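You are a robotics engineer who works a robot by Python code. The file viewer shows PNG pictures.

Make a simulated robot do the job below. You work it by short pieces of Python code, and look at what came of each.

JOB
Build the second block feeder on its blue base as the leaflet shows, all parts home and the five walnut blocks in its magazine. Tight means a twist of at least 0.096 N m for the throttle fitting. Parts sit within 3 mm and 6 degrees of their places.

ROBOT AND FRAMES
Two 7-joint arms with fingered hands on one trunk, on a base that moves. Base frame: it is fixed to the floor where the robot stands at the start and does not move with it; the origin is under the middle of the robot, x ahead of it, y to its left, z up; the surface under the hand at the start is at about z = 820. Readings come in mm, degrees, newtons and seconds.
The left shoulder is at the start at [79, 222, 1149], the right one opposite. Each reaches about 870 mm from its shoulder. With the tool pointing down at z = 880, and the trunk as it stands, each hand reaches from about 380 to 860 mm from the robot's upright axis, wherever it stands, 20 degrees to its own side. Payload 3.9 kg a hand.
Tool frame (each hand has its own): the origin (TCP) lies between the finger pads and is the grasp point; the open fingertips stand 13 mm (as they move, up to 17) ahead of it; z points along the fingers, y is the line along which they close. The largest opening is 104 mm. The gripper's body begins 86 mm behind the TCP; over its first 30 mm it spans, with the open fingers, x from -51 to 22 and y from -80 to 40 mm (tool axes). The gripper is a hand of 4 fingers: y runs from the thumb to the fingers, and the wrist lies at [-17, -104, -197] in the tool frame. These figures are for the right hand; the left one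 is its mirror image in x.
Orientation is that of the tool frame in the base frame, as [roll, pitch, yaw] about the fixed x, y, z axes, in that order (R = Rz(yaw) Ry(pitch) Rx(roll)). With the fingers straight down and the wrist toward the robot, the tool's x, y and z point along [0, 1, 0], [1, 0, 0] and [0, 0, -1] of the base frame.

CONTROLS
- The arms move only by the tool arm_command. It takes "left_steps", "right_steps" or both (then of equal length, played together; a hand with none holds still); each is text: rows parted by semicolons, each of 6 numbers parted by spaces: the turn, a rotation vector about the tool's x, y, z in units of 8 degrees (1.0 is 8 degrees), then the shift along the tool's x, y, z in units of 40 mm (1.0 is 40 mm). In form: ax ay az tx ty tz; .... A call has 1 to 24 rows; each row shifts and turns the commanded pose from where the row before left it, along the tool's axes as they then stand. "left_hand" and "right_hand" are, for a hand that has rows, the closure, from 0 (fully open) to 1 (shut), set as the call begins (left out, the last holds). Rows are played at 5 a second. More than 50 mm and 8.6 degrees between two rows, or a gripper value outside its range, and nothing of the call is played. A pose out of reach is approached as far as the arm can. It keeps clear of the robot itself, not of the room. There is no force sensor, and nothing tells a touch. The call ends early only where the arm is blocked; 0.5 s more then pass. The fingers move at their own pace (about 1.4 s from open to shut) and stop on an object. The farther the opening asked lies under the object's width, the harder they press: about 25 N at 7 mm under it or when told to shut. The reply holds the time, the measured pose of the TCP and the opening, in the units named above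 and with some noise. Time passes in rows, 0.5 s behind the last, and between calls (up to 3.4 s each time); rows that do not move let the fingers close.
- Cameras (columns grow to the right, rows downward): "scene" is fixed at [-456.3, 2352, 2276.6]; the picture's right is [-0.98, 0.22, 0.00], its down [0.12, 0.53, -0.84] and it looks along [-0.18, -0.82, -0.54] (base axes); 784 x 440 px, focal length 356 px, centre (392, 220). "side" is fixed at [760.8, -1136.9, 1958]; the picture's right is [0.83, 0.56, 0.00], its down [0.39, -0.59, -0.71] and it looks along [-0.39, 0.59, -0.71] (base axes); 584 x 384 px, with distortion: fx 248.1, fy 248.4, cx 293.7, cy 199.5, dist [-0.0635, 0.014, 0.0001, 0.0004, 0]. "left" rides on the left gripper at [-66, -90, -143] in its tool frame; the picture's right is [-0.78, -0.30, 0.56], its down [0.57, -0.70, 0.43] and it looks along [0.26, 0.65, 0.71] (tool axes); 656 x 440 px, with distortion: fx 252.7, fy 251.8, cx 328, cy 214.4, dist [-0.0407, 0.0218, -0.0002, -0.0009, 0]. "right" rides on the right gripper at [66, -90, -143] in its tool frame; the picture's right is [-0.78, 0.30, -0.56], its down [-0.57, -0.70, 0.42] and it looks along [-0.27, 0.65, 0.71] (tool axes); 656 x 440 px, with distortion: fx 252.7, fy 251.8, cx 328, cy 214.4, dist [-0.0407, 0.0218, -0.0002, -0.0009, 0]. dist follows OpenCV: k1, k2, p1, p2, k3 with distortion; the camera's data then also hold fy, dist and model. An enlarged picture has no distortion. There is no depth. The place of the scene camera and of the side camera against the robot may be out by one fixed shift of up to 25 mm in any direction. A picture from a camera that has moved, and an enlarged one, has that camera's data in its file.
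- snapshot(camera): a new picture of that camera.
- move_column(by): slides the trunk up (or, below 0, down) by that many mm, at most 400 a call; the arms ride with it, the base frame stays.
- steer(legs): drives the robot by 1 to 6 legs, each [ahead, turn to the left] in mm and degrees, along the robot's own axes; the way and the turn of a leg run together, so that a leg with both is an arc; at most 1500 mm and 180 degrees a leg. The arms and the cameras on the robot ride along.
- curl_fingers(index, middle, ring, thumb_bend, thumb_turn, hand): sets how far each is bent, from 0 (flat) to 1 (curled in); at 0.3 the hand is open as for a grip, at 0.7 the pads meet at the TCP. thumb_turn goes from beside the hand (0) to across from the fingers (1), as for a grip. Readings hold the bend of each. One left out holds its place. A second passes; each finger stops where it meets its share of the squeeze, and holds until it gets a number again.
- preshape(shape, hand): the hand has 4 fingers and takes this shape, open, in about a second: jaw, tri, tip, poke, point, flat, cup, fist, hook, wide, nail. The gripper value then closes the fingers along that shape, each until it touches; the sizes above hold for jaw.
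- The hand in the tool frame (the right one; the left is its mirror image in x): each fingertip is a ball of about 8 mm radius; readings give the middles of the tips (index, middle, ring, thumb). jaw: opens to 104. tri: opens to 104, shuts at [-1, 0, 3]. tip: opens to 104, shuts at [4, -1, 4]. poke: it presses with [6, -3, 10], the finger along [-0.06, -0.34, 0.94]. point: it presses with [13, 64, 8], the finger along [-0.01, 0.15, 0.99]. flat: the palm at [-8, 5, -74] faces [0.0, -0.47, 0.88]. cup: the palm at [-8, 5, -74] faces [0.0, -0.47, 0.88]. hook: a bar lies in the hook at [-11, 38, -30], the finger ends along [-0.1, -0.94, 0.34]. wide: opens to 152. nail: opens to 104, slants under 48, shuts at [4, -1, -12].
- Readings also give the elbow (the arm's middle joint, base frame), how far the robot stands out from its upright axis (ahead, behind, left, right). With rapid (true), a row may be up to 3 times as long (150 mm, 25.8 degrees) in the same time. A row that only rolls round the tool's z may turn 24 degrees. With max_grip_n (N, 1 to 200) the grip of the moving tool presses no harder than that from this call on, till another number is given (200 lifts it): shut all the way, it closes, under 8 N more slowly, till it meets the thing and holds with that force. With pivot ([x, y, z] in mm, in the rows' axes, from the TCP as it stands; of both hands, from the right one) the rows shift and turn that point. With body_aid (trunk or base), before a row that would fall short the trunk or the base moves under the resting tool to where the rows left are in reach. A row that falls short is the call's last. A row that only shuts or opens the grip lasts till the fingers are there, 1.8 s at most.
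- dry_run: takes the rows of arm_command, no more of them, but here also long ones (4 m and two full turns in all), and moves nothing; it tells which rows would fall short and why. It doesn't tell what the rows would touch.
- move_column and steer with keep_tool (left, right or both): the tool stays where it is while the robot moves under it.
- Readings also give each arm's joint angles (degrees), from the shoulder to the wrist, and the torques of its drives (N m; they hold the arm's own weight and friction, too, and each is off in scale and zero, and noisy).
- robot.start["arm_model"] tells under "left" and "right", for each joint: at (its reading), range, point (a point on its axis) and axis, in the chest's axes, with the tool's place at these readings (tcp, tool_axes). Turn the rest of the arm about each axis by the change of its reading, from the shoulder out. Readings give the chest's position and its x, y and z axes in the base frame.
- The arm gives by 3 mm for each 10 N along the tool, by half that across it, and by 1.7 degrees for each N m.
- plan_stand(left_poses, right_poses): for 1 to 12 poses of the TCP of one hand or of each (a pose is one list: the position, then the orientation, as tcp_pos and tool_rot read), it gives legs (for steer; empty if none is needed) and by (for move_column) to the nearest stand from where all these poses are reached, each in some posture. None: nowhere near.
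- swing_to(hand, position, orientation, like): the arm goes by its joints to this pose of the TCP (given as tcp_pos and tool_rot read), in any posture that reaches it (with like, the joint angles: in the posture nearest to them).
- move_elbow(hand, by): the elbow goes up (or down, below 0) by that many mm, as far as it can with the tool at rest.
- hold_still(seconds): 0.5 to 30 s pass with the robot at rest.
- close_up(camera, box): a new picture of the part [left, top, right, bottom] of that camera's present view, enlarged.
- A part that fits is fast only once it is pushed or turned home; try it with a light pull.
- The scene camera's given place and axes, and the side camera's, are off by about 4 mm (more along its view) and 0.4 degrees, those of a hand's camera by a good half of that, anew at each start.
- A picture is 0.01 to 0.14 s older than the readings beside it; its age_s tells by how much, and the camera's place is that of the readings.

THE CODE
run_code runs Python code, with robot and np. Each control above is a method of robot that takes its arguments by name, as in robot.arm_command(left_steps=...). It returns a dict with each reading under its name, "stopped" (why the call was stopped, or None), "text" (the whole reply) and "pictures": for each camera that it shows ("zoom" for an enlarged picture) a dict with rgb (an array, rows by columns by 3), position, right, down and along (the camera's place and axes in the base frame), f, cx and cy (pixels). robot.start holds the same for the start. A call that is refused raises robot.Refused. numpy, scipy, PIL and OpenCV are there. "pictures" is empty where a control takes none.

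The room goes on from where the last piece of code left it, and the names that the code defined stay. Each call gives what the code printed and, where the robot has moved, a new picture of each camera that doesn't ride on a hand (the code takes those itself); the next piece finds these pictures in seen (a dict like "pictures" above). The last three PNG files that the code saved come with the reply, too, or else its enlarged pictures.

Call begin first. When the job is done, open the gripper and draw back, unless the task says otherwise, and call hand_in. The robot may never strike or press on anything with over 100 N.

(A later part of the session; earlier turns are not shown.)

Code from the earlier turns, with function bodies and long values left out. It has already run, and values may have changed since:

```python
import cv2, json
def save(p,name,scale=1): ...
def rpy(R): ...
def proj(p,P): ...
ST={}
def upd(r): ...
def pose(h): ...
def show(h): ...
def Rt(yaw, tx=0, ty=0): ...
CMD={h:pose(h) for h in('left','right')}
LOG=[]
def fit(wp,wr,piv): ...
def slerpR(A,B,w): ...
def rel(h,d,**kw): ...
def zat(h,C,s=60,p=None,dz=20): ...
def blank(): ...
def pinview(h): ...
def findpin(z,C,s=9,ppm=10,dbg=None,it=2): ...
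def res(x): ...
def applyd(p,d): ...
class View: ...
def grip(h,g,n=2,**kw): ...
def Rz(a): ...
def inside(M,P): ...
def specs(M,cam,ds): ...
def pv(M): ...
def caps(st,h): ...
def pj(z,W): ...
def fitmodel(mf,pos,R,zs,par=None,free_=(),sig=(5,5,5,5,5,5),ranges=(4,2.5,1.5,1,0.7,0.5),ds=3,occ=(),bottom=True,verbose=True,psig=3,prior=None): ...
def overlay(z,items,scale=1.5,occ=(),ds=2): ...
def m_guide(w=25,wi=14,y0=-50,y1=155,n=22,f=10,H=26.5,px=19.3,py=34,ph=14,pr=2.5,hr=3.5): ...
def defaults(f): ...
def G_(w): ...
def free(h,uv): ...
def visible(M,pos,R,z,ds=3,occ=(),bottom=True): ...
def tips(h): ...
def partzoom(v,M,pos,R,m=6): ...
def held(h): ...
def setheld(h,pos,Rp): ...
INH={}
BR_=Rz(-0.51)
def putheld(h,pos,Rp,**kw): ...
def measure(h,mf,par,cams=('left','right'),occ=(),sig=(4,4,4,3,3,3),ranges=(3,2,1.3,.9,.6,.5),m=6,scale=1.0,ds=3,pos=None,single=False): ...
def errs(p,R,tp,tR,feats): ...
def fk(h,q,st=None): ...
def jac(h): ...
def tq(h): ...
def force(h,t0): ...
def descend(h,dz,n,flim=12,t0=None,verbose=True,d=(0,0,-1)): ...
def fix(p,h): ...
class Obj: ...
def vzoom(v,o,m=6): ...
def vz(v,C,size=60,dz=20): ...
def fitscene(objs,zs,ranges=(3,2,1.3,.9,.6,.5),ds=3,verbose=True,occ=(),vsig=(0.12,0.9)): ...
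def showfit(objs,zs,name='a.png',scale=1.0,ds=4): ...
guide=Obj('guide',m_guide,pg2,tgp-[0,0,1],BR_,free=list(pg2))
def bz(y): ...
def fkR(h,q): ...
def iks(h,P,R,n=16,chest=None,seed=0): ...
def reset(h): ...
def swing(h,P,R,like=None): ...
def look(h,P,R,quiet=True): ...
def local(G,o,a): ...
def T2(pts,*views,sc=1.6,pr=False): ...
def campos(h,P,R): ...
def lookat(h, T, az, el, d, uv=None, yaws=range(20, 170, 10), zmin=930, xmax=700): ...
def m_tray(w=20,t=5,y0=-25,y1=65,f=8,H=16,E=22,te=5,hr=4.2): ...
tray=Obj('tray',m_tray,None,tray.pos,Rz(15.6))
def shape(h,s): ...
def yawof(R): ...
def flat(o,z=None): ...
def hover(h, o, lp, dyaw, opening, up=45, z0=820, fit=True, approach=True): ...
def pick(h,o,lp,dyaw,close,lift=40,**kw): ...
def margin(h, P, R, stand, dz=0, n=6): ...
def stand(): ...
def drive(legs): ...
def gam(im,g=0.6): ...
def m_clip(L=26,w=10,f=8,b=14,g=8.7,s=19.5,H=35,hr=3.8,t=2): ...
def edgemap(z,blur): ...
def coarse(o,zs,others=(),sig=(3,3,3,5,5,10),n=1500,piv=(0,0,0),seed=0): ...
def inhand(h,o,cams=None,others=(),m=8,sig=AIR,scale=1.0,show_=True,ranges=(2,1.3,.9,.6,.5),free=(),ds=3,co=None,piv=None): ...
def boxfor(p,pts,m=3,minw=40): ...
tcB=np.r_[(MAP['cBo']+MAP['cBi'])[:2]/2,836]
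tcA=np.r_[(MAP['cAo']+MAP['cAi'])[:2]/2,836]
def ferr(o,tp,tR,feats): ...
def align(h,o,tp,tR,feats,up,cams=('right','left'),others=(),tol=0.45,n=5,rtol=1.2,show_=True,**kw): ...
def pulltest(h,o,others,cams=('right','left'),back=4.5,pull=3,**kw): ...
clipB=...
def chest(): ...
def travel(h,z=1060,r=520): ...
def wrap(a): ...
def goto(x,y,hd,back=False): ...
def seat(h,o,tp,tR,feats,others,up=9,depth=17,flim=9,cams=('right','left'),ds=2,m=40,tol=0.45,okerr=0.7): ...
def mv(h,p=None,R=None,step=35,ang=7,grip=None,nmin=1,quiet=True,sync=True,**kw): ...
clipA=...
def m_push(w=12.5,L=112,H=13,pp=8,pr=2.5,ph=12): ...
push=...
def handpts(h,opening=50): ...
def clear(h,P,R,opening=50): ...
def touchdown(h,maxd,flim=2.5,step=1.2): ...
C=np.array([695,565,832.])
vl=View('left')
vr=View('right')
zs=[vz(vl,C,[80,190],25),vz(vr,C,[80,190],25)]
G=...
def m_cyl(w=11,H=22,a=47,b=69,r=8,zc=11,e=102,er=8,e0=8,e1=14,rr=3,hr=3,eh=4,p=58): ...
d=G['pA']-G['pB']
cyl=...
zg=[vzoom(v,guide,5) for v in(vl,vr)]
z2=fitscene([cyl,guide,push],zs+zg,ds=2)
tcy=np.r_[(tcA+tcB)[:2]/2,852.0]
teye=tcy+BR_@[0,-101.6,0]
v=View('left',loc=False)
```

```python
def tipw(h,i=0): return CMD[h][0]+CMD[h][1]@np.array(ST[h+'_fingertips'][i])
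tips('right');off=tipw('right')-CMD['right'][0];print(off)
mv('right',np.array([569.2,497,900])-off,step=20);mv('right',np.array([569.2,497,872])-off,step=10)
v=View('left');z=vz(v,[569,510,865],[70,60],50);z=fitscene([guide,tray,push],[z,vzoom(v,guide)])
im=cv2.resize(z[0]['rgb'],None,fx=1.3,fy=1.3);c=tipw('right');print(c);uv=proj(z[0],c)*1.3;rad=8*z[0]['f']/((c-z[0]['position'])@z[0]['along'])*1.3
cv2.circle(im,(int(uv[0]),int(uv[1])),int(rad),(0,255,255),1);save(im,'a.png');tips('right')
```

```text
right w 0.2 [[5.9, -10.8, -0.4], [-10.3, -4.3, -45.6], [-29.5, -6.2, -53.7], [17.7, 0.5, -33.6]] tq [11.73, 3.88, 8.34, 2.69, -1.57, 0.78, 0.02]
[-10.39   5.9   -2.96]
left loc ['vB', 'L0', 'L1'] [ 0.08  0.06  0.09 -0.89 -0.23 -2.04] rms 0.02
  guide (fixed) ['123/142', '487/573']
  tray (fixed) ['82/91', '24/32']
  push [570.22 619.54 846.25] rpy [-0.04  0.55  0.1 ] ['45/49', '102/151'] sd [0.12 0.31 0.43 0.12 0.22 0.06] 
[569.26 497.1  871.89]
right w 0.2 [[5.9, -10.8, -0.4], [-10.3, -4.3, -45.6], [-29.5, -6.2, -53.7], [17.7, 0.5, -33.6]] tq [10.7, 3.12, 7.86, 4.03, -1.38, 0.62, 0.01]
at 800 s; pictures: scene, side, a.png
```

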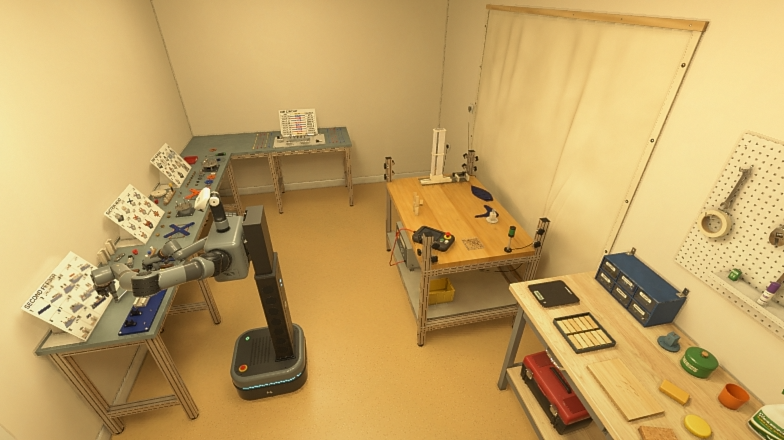

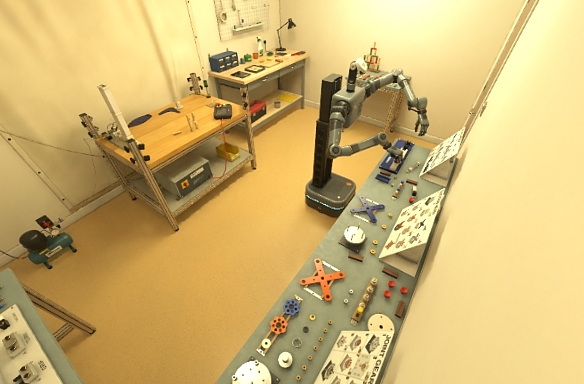

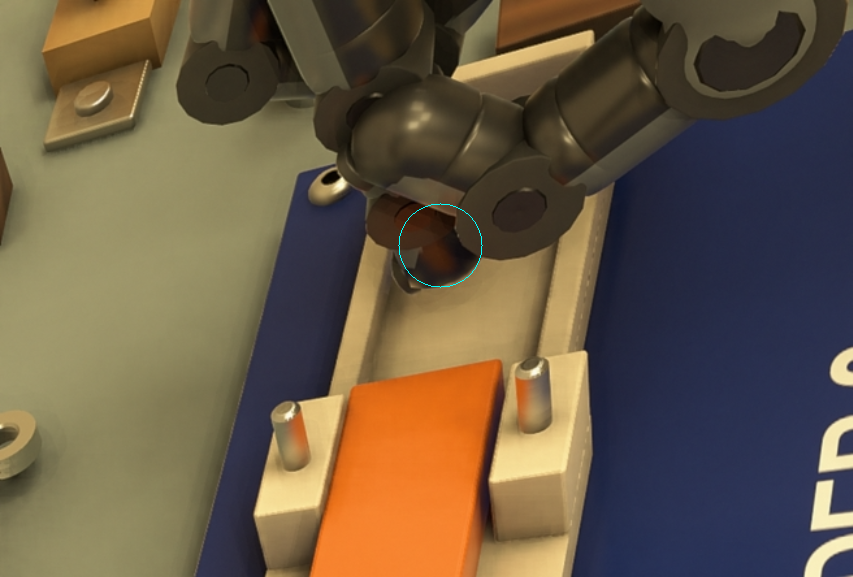

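```python
rel('right',[0,0,55]);print(ST['right_bend'])
upd(robot.curl_fingers(thumb_bend=0.4,thumb_turn=0.0,hand='right'));upd(robot.hold_still(seconds=0.6));tips('right');print(ST['right_bend'])
print([np.round(CMD['right'][1]@t,1) for t in ST['right_fingertips']])
mv('left',[600,800,1010],Rt(25))
v=View('left',loc=False);save(v.z(CMD['right'][0]+[-20,0,10],[130,40],110),'a.png',1.2)
```

```text
[0.74, 0.93, 0.95, 1.0, 0.85]
right w 78.2 [[6.9, 0.2, 3.3], [-10.3, -4.3, -45.6], [-29.5, -6.2, -53.7], [85.1, -35.8, -33.5]] tq [11.61, 2.7, 8.23, 3.66, -1.45, 0.78, -0.02]
[0.71, 0.93, 0.95, 0.38, 0.34]
[array([ 1.2,  6.9, -3.1]), array([-18.2, -10.3,  42. ]), array([-22.5, -29.5,  49.2]), array([-44.3,  85.1,  20.9])]
at 804 s; pictures: scene, side, a.png
```

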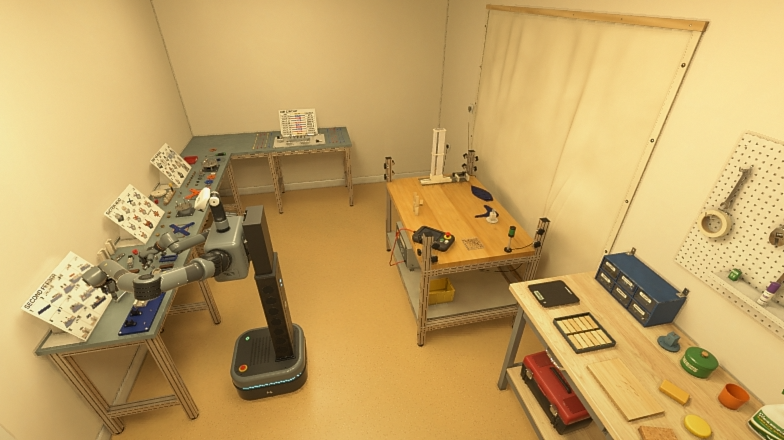

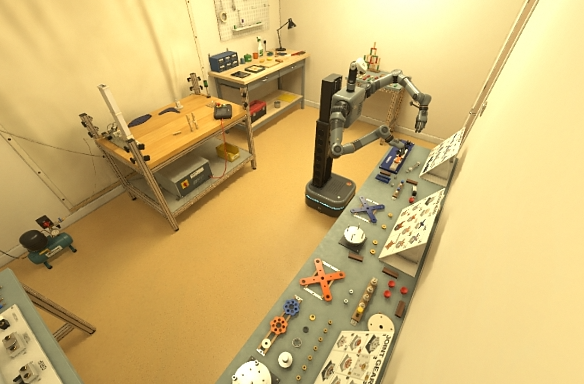

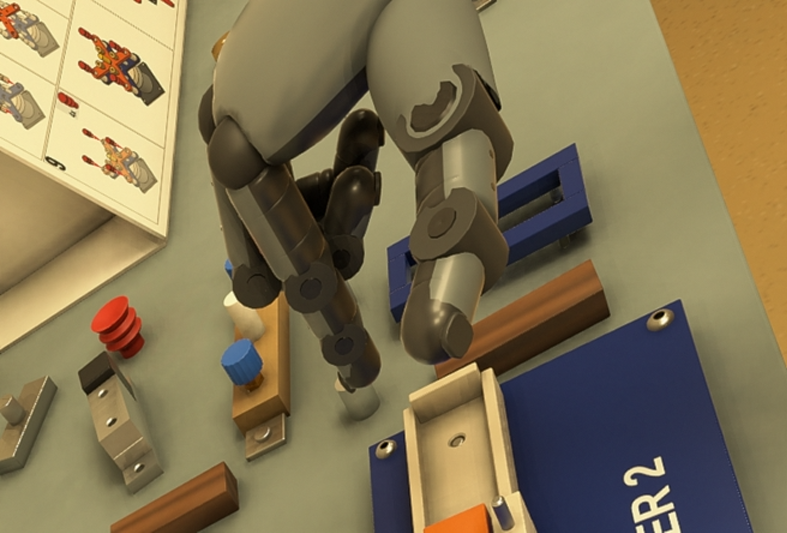

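```python
mv('right',None,Rt(90,0,-25));off=tipw('right')-CMD['right'][0];print(off,[np.round(CMD['right'][1]@t,1) for t in ST['right_fingertips']])
def xg(y): return guide.w([0,y-guide.pos[1],0])[0]
mv('right',np.array([xg(500)-.5,500,880])-off,step=15);mv('right',np.array([xg(500)-.5,500,858.5])-off,step=6)
t0=None
for y in(503,506,510,520,530,545,560,575,590):
    mv('right',np.array([xg(y)-.5,y,858.5])-off,step=3,sync=False)
    if y<=506: t0=tq('right')
    F=force('right',t0);print(y,np.round(F,1),LOG[-1][1],ST['right_fingertips'][0])
    if np.linalg.norm(F)>7: break
def m_pushpos(yexp,cams=('left','right'),co=True):
    push.pos=np.r_[xg(yexp),yexp,846.4];push.R=Rz(-0.3);push.sig=np.array((1,4,.3,.2,.3,.7))
    vs=[View(c,verbose=False) for c in cams];zs=[vzoom(v,push,25) for v in vs]
    if co: coarse(push,zs,[guide],sig=(.3,4,.1,.05,.1,.2),n=600)
    z=fitscene([push,guide,clipB],zs,ranges=(1.5,1,.7,.5));showfit([push,guide,clipB],z)
mv('left',[620,900,1000],Rt(50))
m_pushpos(y+8+104)
```

```text
[ 1.57  6.9  -2.91] [array([ 1.6,  6.9, -2.9]), array([-23.1, -10.3,  39.5]), array([-28.3, -29.5,  46.1]), array([-48. , 105.1,  60.2])]
503 [0. 0. 0.] [-0.42  0.8  -0.21] [6.9, 0.2, 3.3]
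506 [0. 0. 0.] [ 1.06 -0.   -1.31] [6.9, 0.2, 3.3]
510 [ 0.2  0.1 -0.5] [ 1.94  1.7  -0.11] [6.9, 0.2, 3.3]
520 [-1.1 -0.   0.1] [ 0.39  0.6  -0.81] [6.9, 0.2, 3.3]
530 [-0.6 -0.   0.1] [ 0.33  0.6  -0.81] [6.9, 0.2, 3.3]
545 [-2.5  0.4  0.7] [-0.05  0.7  -2.11] [6.9, 0.2, 3.3]
560 [-2.8 -0.   1.3] [ 0.77  0.6  -0.21] [6.9, 0.2, 3.3]
575 [-1.2  0.2  0.1] [ 0.09  0.2  -0.71] [6.9, 0.2, 3.3]
590 [-1.1  0.4  0.7] [ 1.01  0.4  -1.21] [6.9, 0.2, 3.3]
  coarse [-0.27  1.37  0.06  0.   -0.02  0.02]
  push [570.46 703.04 846.25] rpy [-0.11 -0.11 -0.06] ['59/90', '62/70'] sd [0.1  0.1  0.11 0.11 0.26 0.12] 
  guide (fixed) ['282/335', '239/294']
  clipB (fixed) []
at 819 s; pictures: scene, side, a.png
```

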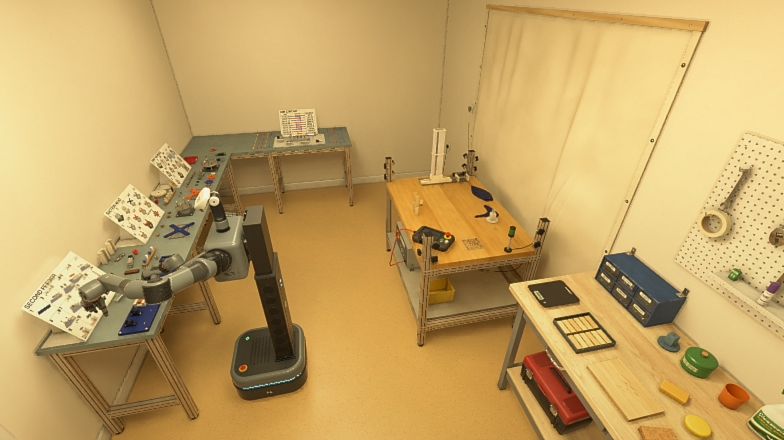

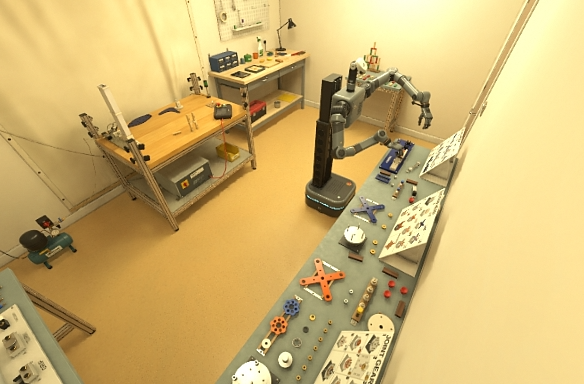

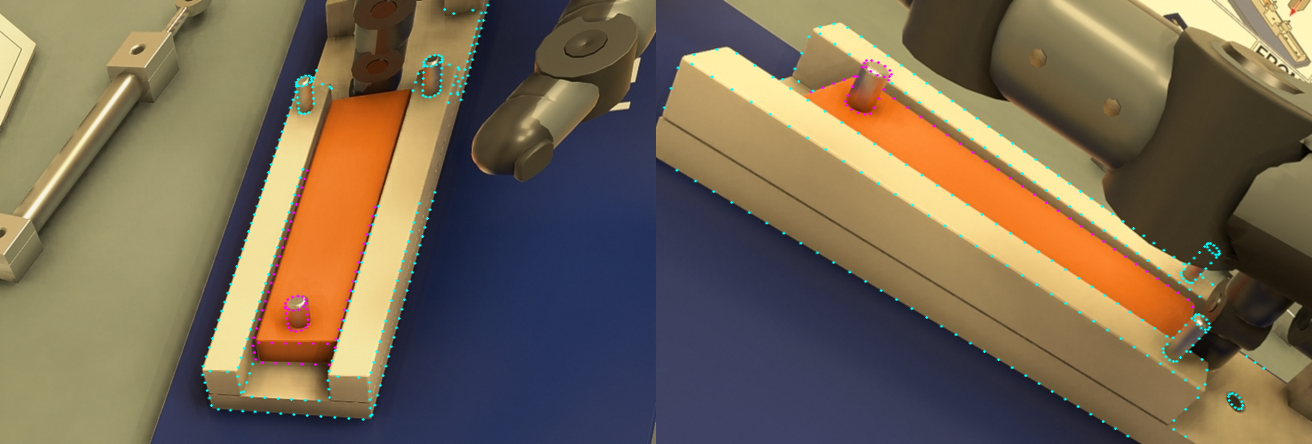

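```python
import io,contextlib
def quietly(f,*a,**k):
    b=io.StringIO()
    with contextlib.redirect_stdout(b): r=f(*a,**k)
    return r
for i in range(7):
    rem=714.0-push.pos[1]
    if rem<0.25: break
    d=rem-1.2 if rem>3 else max(0.3,rem*0.7)
    rel('right',[0.005*d,d,0],step=1.5,sync=False);F=force('right',t0)
    quietly(m_pushpos,push.pos[1]+d,co=False);print('%.2f'%d,push.pos,rpy(push.R),np.round(F,1))
rel('right',[0,-4,0],step=2,sync=False);rel('right',[0,0,70],step=15)
m_pushpos(push.pos[1],co=False)
```

```text
9.76 [570.48 712.09 846.3 ] [-0.07 -0.04 -0.13] [-2.   0.6  0.9]
1.34 [570.48 712.68 846.67] [ 0.   -0.07 -0.17] [-2.1  0.7  0.8]
0.92 [570.49 714.04 846.31] [-0.12 -0.01 -0.09] [-2.   0.3  0.7]
  push [570.51 713.64 846.15] rpy [-0.01  0.15 -0.13] ['94/134', '54/64'] sd [0.1  0.1  0.15 0.09 0.25 0.07] 
  guide (fixed) ['338/396', '283/315']
  clipB (fixed) ['3/3']
at 824 s; pictures: scene, side, a.png
```

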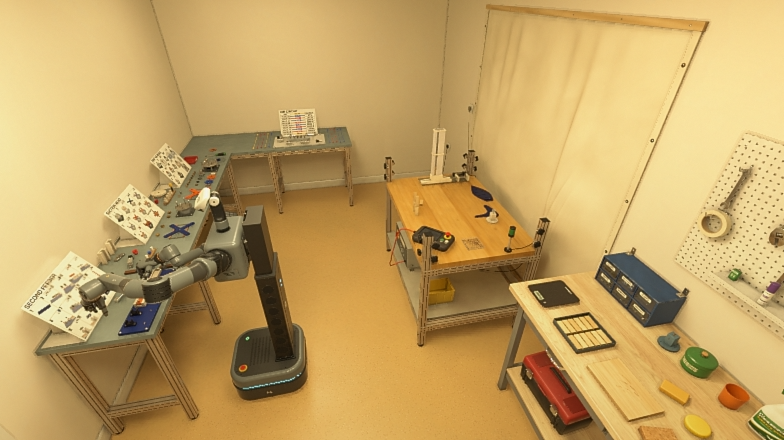

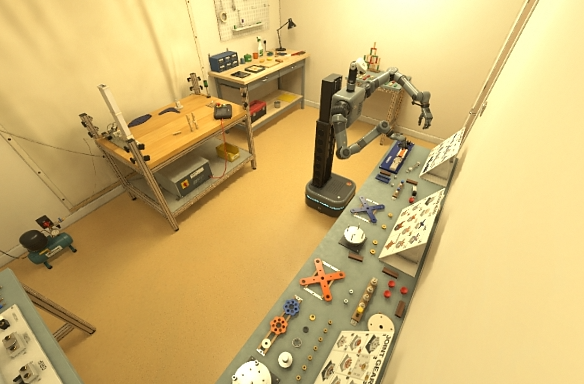

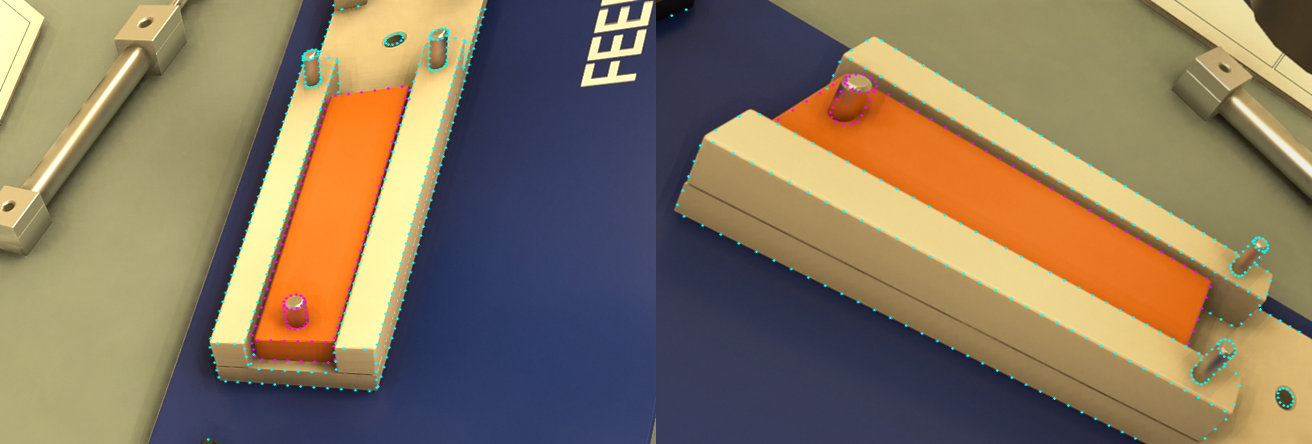

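```python
push.pos=np.array([570.5,713.85,846.3]);push.R=Rz(-0.15);push.fixed=True
mv('right',[560,330,1030],Rt(90));shape('right','tri')
lp=[0,-3,14]
print(clear('left',cyl.w(lp),Rt(72.5),40))
mv('left',[640,640,990],Rt(72),grip=G_(40))
hover('left',cyl,lp,90,40,up=40)
```

```text
{'leafL': (7, 1), 'leafS': (449, 6), 'wall': (195, 2)}
  cyl [694.98 579.68 819.87] rpy [  0.12  -0.04 -17.4 ] ['191/209'] sd [0.98 0.97 0.37 0.17 0.18 0.16] 
moved [-1.64 -1.27  0.  ] view corr [-0.02 -0.    0.    0.08  0.06  0.68]
at 831 s; pictures: scene, side, a.png
```

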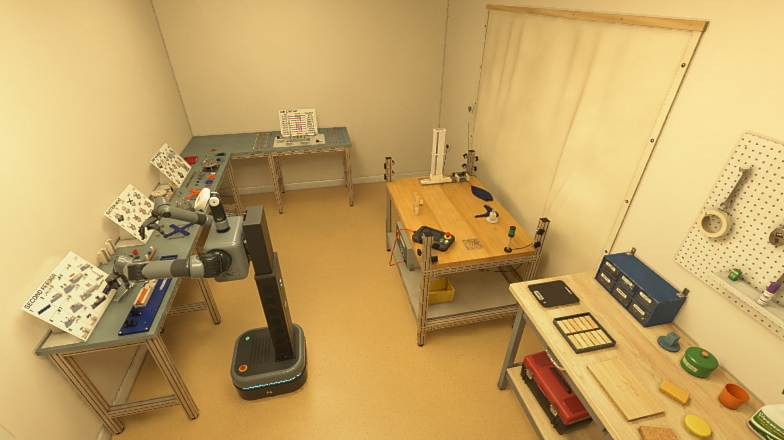

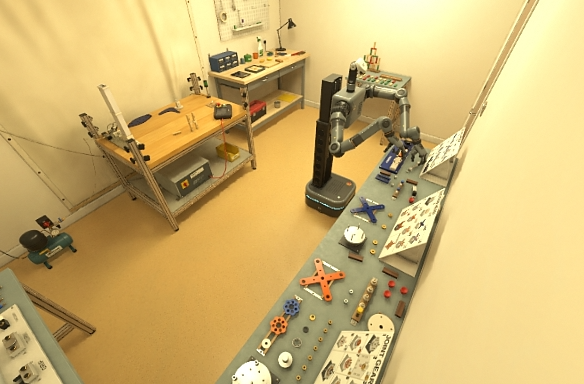

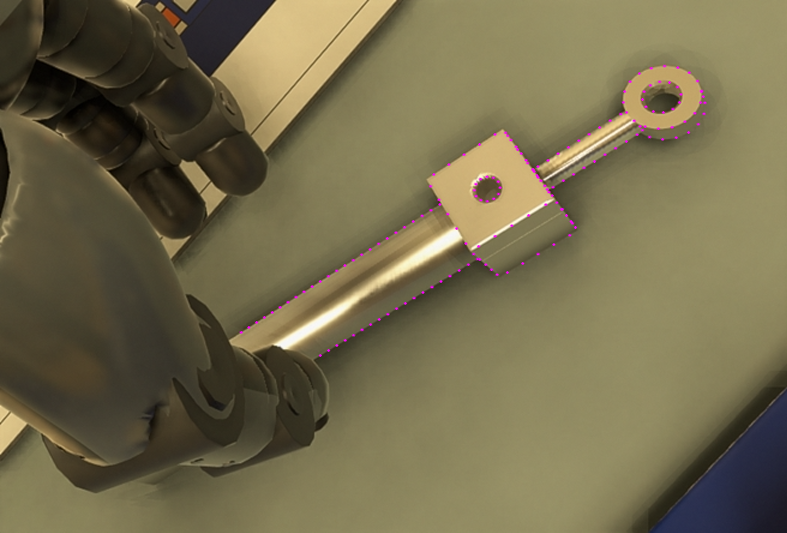

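```python
pick('left',cyl,[0,-3,13.5],90,8,lift=30)
inhand('left',cyl,ds=2,m=15,co=(2,2,2,3,6,3));print(INH['left'][0],rpy(Rt(90)@INH['left'][1]))
```

```text
F down [ 0.26 -0.07 -0.35] err [-0.18  0.78  0.9 ]
left w 11.4 [[-7.8, 12.3, 4.1], [11.2, 12.8, 3.1], [29.2, -6.9, -62.9], [-0.2, -13.8, 1.9]] tq [20.73, 4.76, 7.32, -2.78, -1.17, 0.29, 0.21]
left w 12.6 [[-7.8, 12.3, 4.1], [11.2, 12.8, 3.1], [30.0, -4.9, -64.1], [0.6, -13.9, 2.8]] tq [20.53, 5.53, 7.68, -2.8, -1.22, 0.26, 0.24]
  coarse [-0.1   2.26 -0.58 -0.27  1.18  0.85]
  cyl [693.65 582.35 851.09] rpy [  0.23   1.37 -16.06] ['236/270'] sd [0.96 0.95 1.   0.31 0.34 0.22] 
[ 5.18 -2.03 12.52] [0.2  1.34 1.32]
at 836 s; pictures: scene, side, a.png
```

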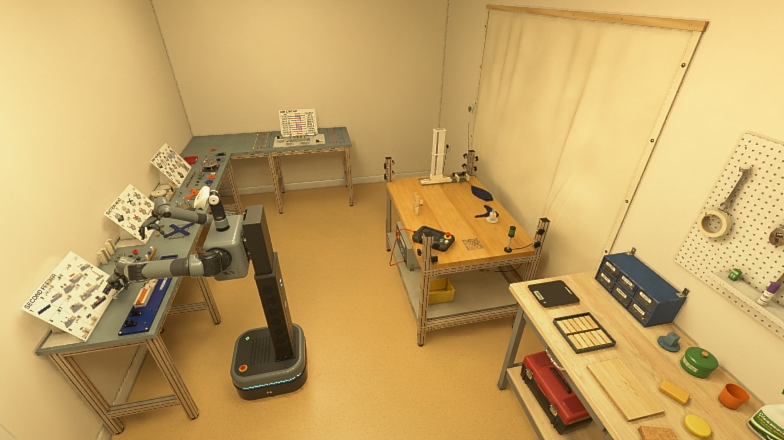

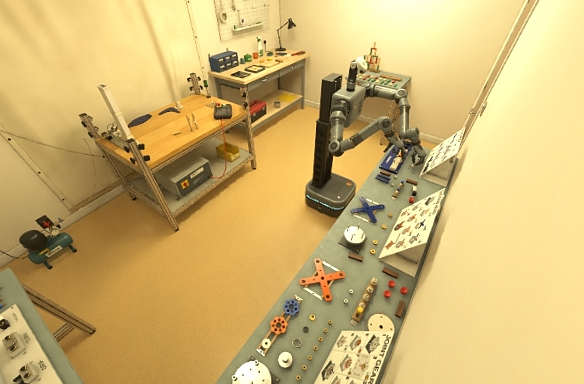

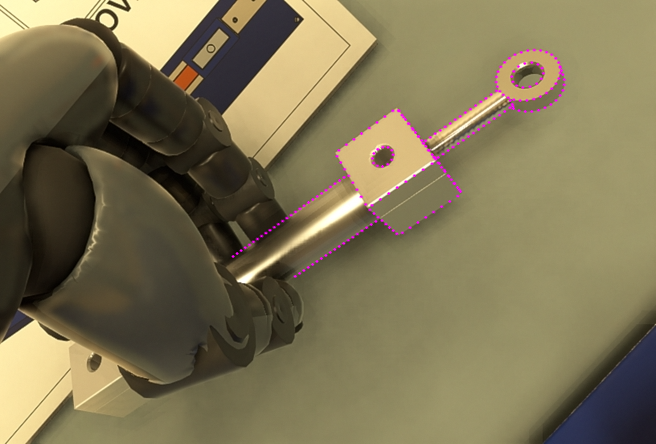

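```python
mv('left',[670,600,950],step=25)
putheld('left',tcy+[0,0,70],BR_)
pr=lookat('right',[571,770,875],-105,40,320,yaws=range(60,170,10),zmin=950);print(pr and (pr[0],rpy(pr[1])))
if pr: mv('right',*pr)
putheld('left',tcy+[0,0,28],BR_,step=12)
FIX=[clipA,clipB,guide,push]
inhand('left',cyl,('left','right'),FIX,m=20,ds=2,co=(2,2,2,2,3,2));CYF=[(0,-101.6,8),(0,-37,3),(0,37,3)];print(ferr(cyl,tcy,BR_,CYF));show('left')
```

```text
(array([638.42, 585.34, 964.8 ]), array([165.95,   1.32, 140.71]))
  coarse [ 1.65 -0.15 -0.82 -1.28 -0.14  0.02]
  cyl [573.49 815.47 878.96] rpy [-1.25  0.3  -0.64] ['237/275', '273/345'] sd [0.08 0.07 0.1  0.07 0.22 0.04] 
  clipA (fixed) ['57/67', '71/85']
  clipB (fixed) ['118/156', '127/161']
  guide (fixed) ['149/158', '69/73']
  push (fixed) ['60/106', '19/52']
[[ 1.75  0.06 29.18]
 [ 1.86 -0.07 27.77]
 [ 2.02 -0.09 26.15]]
left [574.4, 811.2, 891.7] [178.8, 0.5, 88.0] w 12.5 q [92.9, 74.2, -112.5, 127.6, 37.7, -50.6, 96.4] t 843.3
at 843 s; pictures: scene, side, a.png
```

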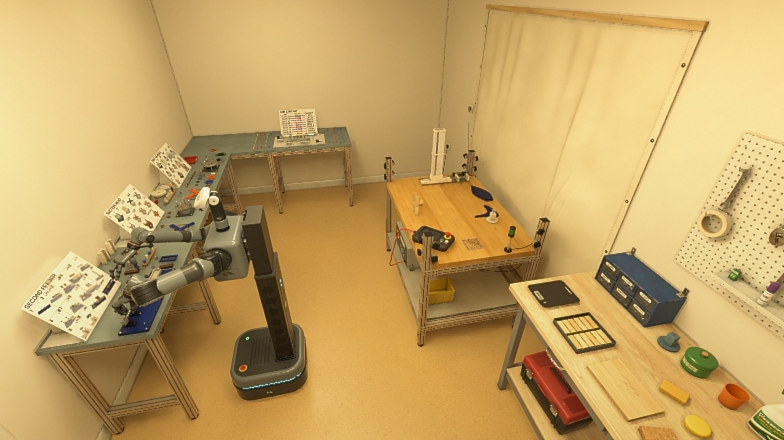

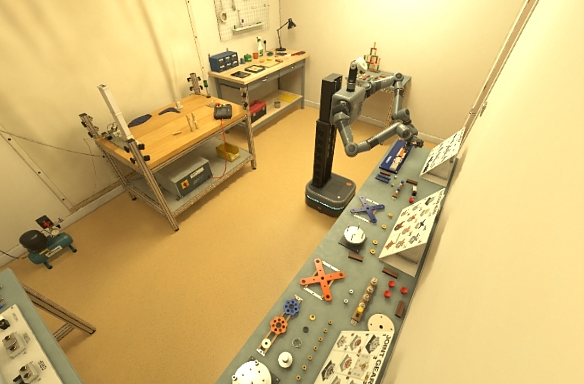

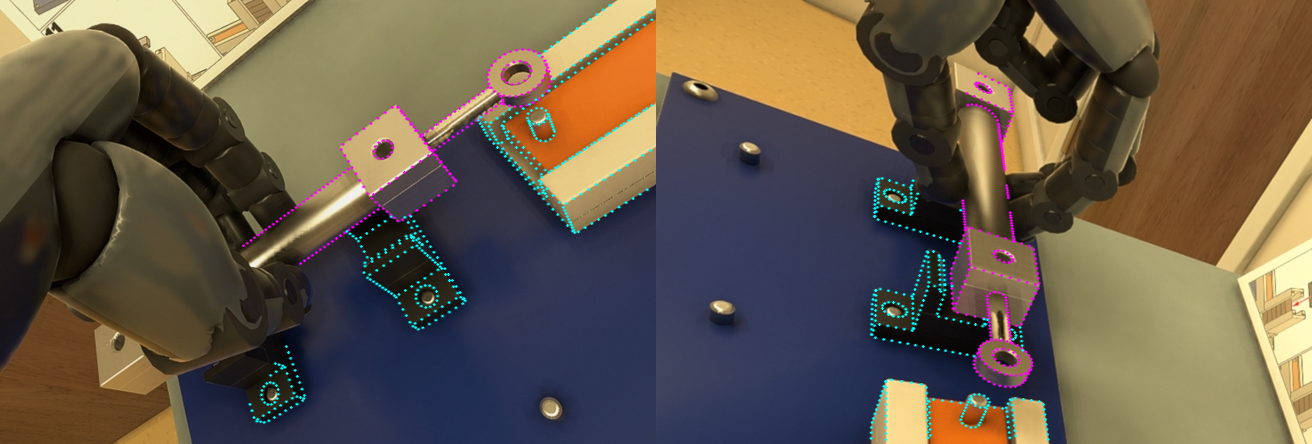

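```python
def lower(h,o,tp,depth,flim,step=1.5,t0=None):
    up_=o.pos[2]-tp[2];log=[];z0=CMD[h][0][2];own=t0 is None
    for i in range(int(round(depth/step))):
        rel(h,[0,0,-step],sync=False,nmin=2)
        if own and i<1: t0=tq(h)
        F=force(h,t0);log.append((round(float(up_-step*(i+1)),1),round(float(LOG[-1][1][2]),1),round(float(F[2]),1)))
        if -F[2]>flim: break
    print('height,lag,Fz:',log,'Fxy',np.round(F[:2],1));return t0
e=align('left',cyl,tcy,BR_,CYF,21,cams=('left','right'),others=FIX,m=20,ds=2,tol=0.4,rtol=0.9,show_=False)
if e<0.6:
    t0=lower('left',cyl,tcy,7.5,4)
    inhand('left',cyl,('left','right'),FIX,m=20,ds=2,co=(1,1,2,1,1,1));print(ferr(cyl,tcy,BR_,CYF))
```

```text
align 0 [[-0.49, -0.2, 21.64], [-0.24, -0.2, 21.61], [0.06, -0.2, 21.56]] rot [-0.03  0.02 -0.23] ['227/272', '250/344']
 align 1 [[-0.23, -0.22, 21.28], [0.01, -0.23, 21.23], [0.28, -0.23, 21.16]] rot [-0.05  0.01 -0.21] ['229/277', '249/345']
height,lag,Fz: [(19.7, -0.2, 0.0), (18.2, -0.8, -0.3), (16.7, -0.4, -0.3), (15.2, 1.3, -0.5), (13.7, 0.7, 0.6)] Fxy [-0.6  1.2]
  coarse [-0.14  1.    0.64 -1.03 -0.21  0.14]
  cyl [571.58 816.25 866.33] rpy [-1.03 -0.08 -0.65] ['224/269', '258/346'] sd [0.08 0.07 0.1  0.07 0.22 0.04] 
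  clipA (fixed) ['33/38', '56/66']
  clipB (fixed) ['92/118', '128/146']
  guide (fixed) ['143/155', '94/100']
  push (fixed) ['45/68', '23/48']
[[-0.24  0.81 16.16]
 [-0.08  0.7  15.  ]
 [ 0.1   0.69 13.67]]
at 848 s; pictures: scene, side, a.png
```

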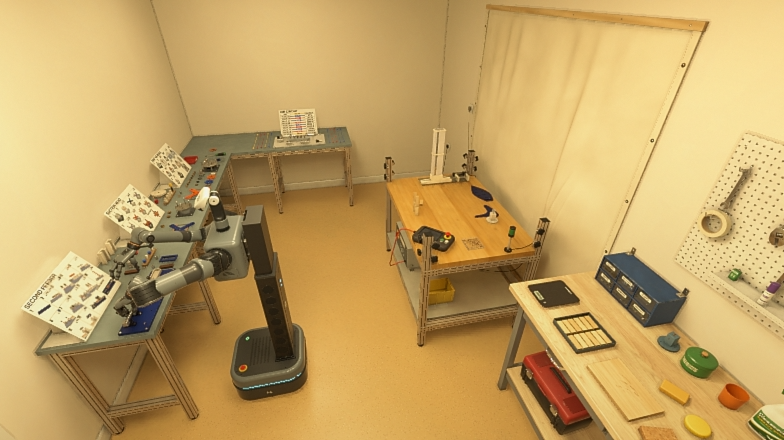

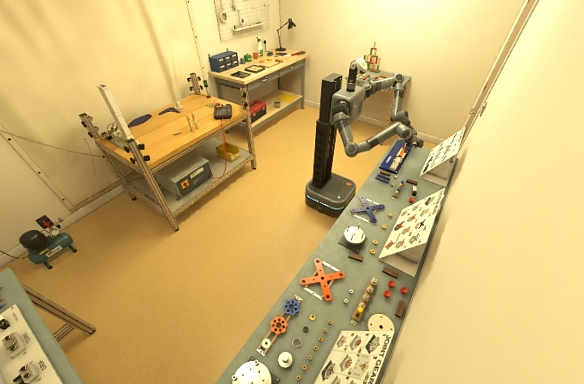

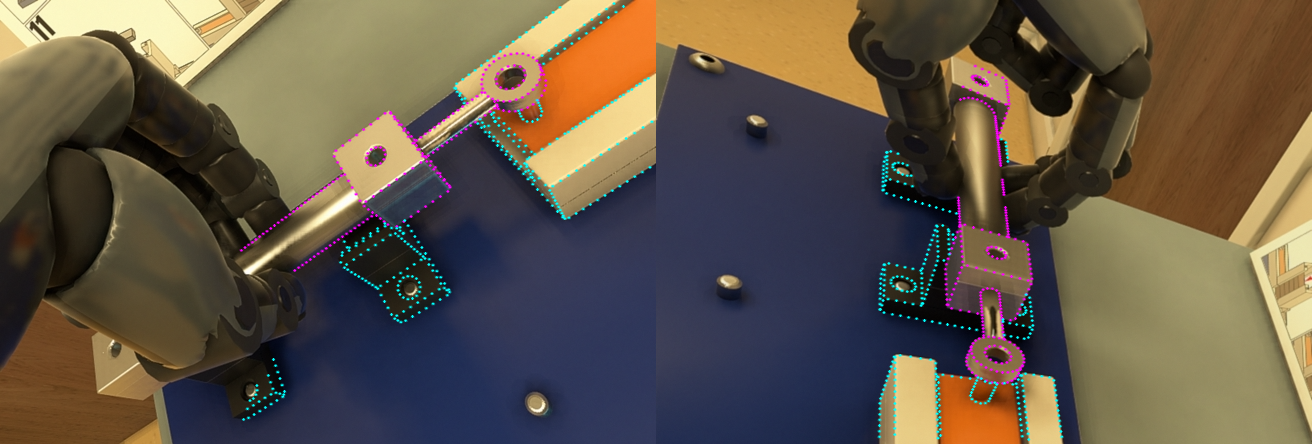

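```python
rel('left',[0.1,-0.7,0],sync=False);cyl.pos,cyl.R=held('left')
t0=lower('left',cyl,tcy,21,8,t0=t0)
inhand('left',cyl,('left','right'),FIX,m=20,ds=2,co=(1,1,5,2,1,1));print(ferr(cyl,tcy,BR_,CYF))
```

```text
height,lag,Fz: [(12.8, 0.2, 0.2), (11.3, -0.1, 1.6), (9.8, 0.3, 0.8), (8.3, 0.1, 0.5), (6.8, 0.7, 0.9), (5.3, 1.7, 0.3), (3.8, 0.1, 2.4), (2.3, 1.3, 0.3), (0.8, 0.3, 1.6), (-0.7, 0.7, 0.9), (-2.2, 2.3, 0.6), (-3.7, 3.7, -1.6), (-5.2, 5.1, -6.0), (-6.7, 6.6, -7.3)] Fxy [0.7 0.1]
  coarse [ 0.03 -0.06  6.71  0.75 -0.25  0.24]
  cyl [571.65 815.7  852.25] rpy [-0.09 -0.21 -0.47] ['227/257', '233/320'] sd [0.08 0.06 0.1  0.07 0.23 0.05] 
  clipA (fixed) ['3/4', '31/60']
  clipB (fixed) ['127/151', '128/171']
  guide (fixed) ['141/152', '125/131']
  push (fixed) ['31/54', '23/62']
[[0.13 0.1  0.41]
 [0.1  0.09 0.3 ]
 [0.05 0.09 0.19]]
at 858 s; pictures: scene, side, a.png
```

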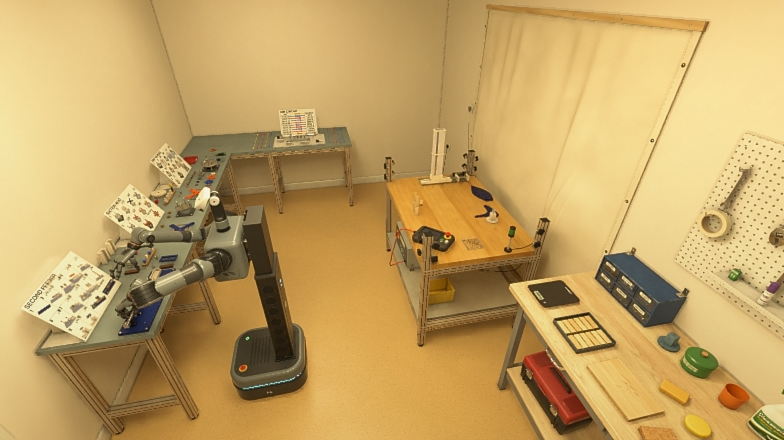

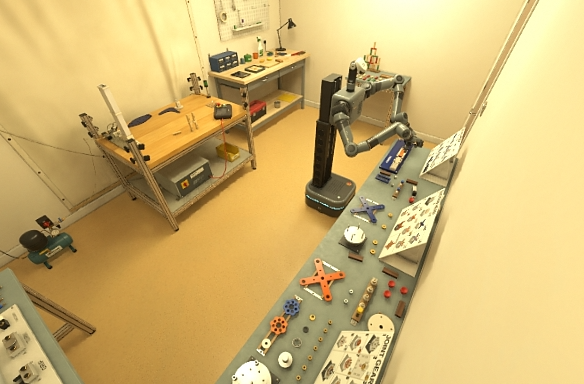

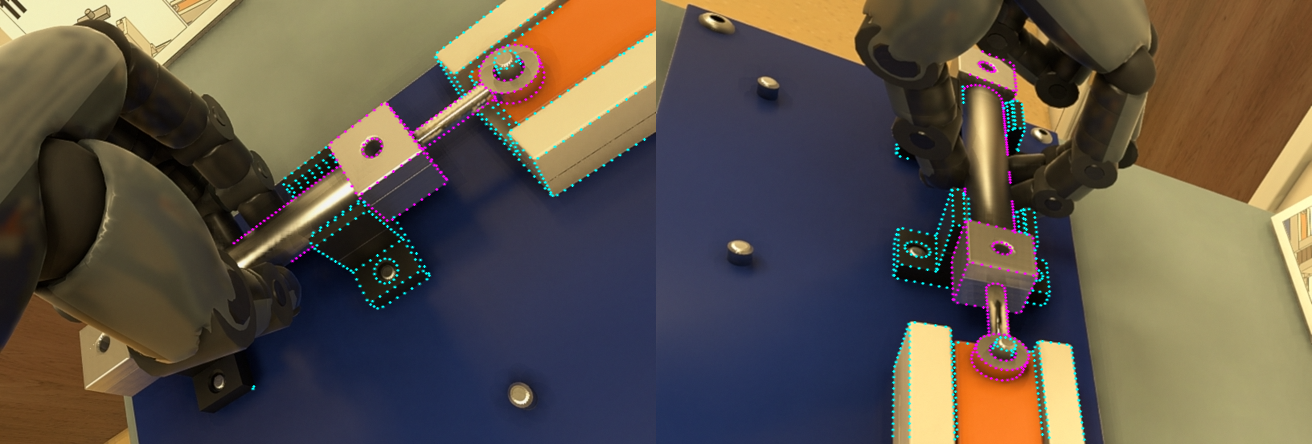

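```python
t0=lower('left',cyl,tcy,3,12,t0=t0)
dz=pulltest('left',cyl,FIX,back=9.7,pull=3,ds=2,m=20);tips('left');blank()
```

```text
height,lag,Fz: [(-1.3, 7.6, -7.3), (-2.8, 8.7, -9.9)] Fxy [0.6 0.7]
pull F [ 2.18 -0.26  5.05] err [-0.1   1.17 -1.5 ] part moved [ 0.02  0.03 -0.05]
left w 11.6 [[-8.8, 12.6, 3.7], [10.7, 12.0, 3.2], [30.0, -4.9, -64.1], [0.3, -14.9, 3.0]] tq [16.41, 4.52, 9.35, -0.99, -1.78, -0.44, 0.26]
at 861 s; pictures: scene, side, x.png
```

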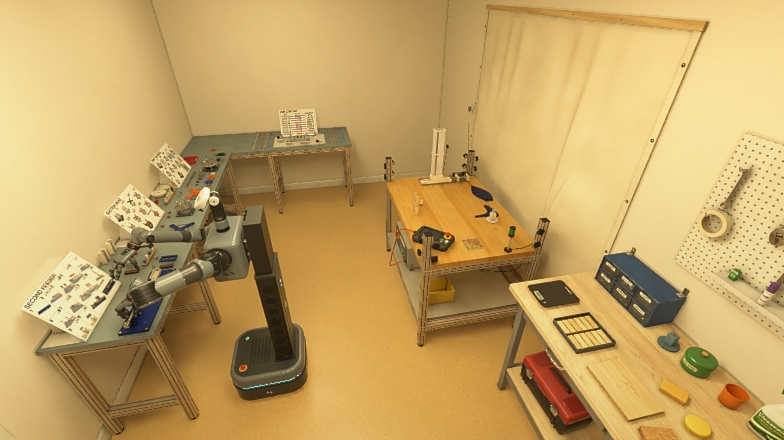

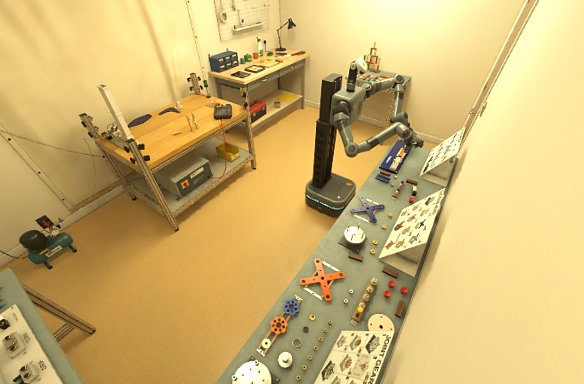

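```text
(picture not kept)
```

```python
grip('left',G_(36),2);rel('left',[0,0,70],step=15)
cyl.pos=np.array([571.62,815.66,852.2]);cyl.R=Rz(-0.5);cyl.fixed=True;FIX=[clipA,clipB,guide,push,cyl]
mv('left',[560,900,1060],Rt(80))
mv('right',[600,450,1000],Rt(100))
C=np.array([675,322,850.]);zs=[]
for az,el in[(180,33),(-130,45)]:
    pr=lookat('right',C,az,el,290,xmax=760,zmin=940);print(pr and (pr[0],rpy(pr[1])))
    if pr: v=look('right',*pr);zs.append(vz(v,C,[35,80],50))
save(np.hstack([z['rgb'] for z in zs]),'a.png')
```

```text
None
(array([697.2 , 178.77, 958.29]), array([157.79,   1.7 , 121.43]))
at 870 s; pictures: scene, side, a.png
```

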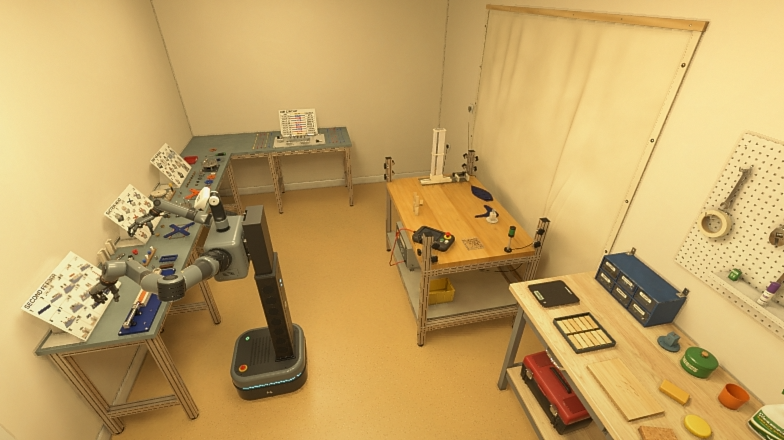

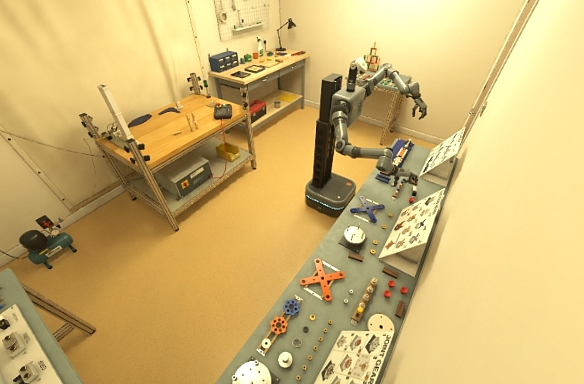

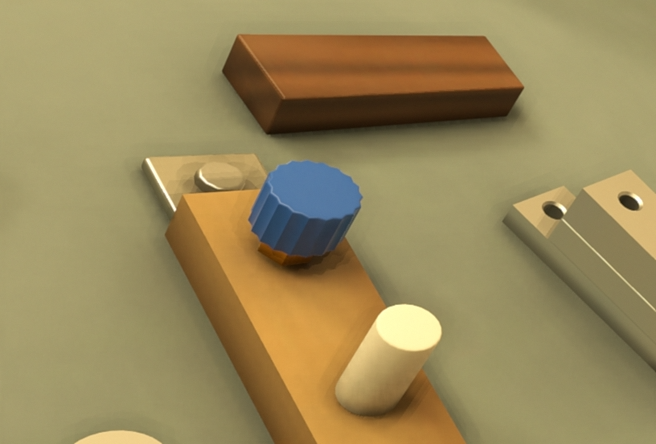

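```python
v=look('right',[580,250,935],Rt(90,0,-25));print(v.p['position'],proj(v.p,C));zs.append(vz(v,C,[35,80],50))
save(zs[-1],'a.png',1.3)
```

```text
[ 441.36  316.95 1026.01] [227.8  223.44]
at 872 s; pictures: scene, side, a.png
```

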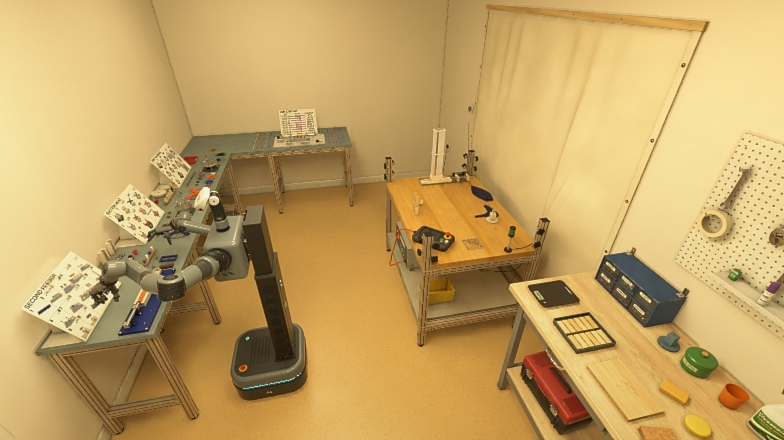

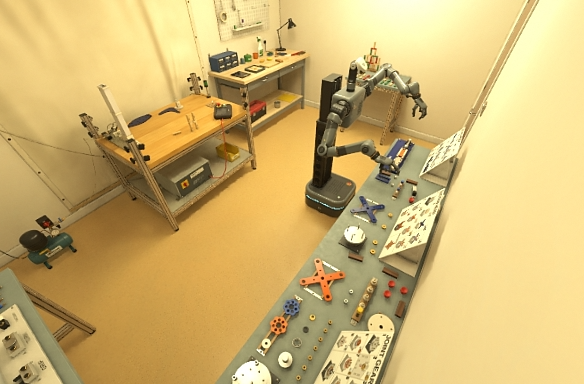

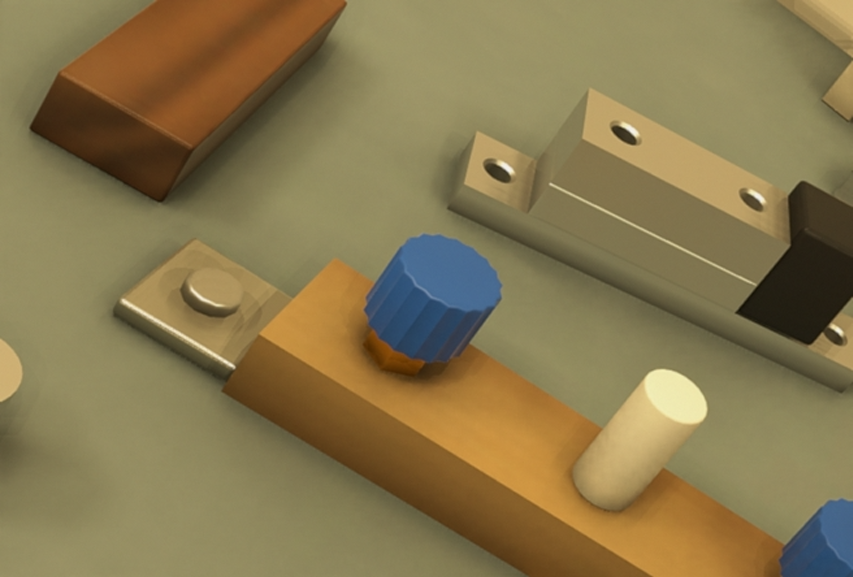

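```python
G=T2({'k':(314,189,446/1.3,268/1.3),'s':(409,326,675/1.3,396/1.3),'h1':(184,195,260/1.3,335/1.3),'h1b':(165,236,222/1.3,390/1.3)},zs[0],zs[1],sc=1,pr=True)
def m_fit(r=9,z0=8,z1=24,hx=5.5,sr=2.5,sl=6): return [('c',0,0,r,z0,z1),('c',0,0,hx,0,z0),('c',0,0,sr,-sl,0)]
def m_sil(r=6,H=22,sr=2.5,sl=6): return [('c',0,0,r,0,H),('c',0,0,sr,-sl,0)]
zh=G['h1'][2]
holder=Obj('holder',lambda w=13,H=14:[('b',-w,w,-170,0,0,H)],None,[G['h1'][0]+13,G['h1'][1],820],Rz(0),sig=(3,3,.5,.3,.3,2),free=['w','H'])
fit1=Obj('fit',m_fit,None,np.r_[G['k'][:2],zh],np.eye(3),sig=(3,3,.3,.5,.5,.1),free=['r','z0','z1','hx']);fit1.par['z1']=G['k'][2]-zh;fit1.par['z0']=fit1.par['z1']-15
sil1=Obj('sil',m_sil,None,np.r_[G['s'][:2],zh],np.eye(3),sig=(3,3,.3,.5,.5,.1),free=['r','H']);sil1.par['H']=G['s'][2]-zh
z2=fitscene([fit1,sil1,holder],zs,ds=1.5);showfit([fit1,sil1,holder],z2,ds=2)
```

```text
k [671.28 325.47 857.22] 0.47
s [670.2  280.99 862.16] 0.03
h1 [657.67 343.12 835.82] 0.03
h1b [657.69 343.18 821.03] 0.28
  fit [671.46 324.88 835.69] rpy [-0.24  0.41 -0.  ] ['89/128', '118/131'] sd [0.85 0.73 0.23 0.29 0.32 0.1 ] {'r': 9.2, 'z0': 7.8, 'z1': 21.0, 'hx': 5.3}
  sil [670.9  281.05 835.97] rpy [-0.38 -0.2   0.  ] ['100/109', '103/110'] sd [0.83 0.7  0.23 0.21 0.28 0.1 ] {'r': 6.4, 'H': 25.1}
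  holder [671.78 343.85 820.1 ] rpy [-0.14 -0.08 -0.56] ['137/137', '164/164'] sd [0.87 0.76 0.27 0.17 0.21 0.16] {'w': 13.9, 'H': 14.9}
at 872 s; pictures: a.png
```

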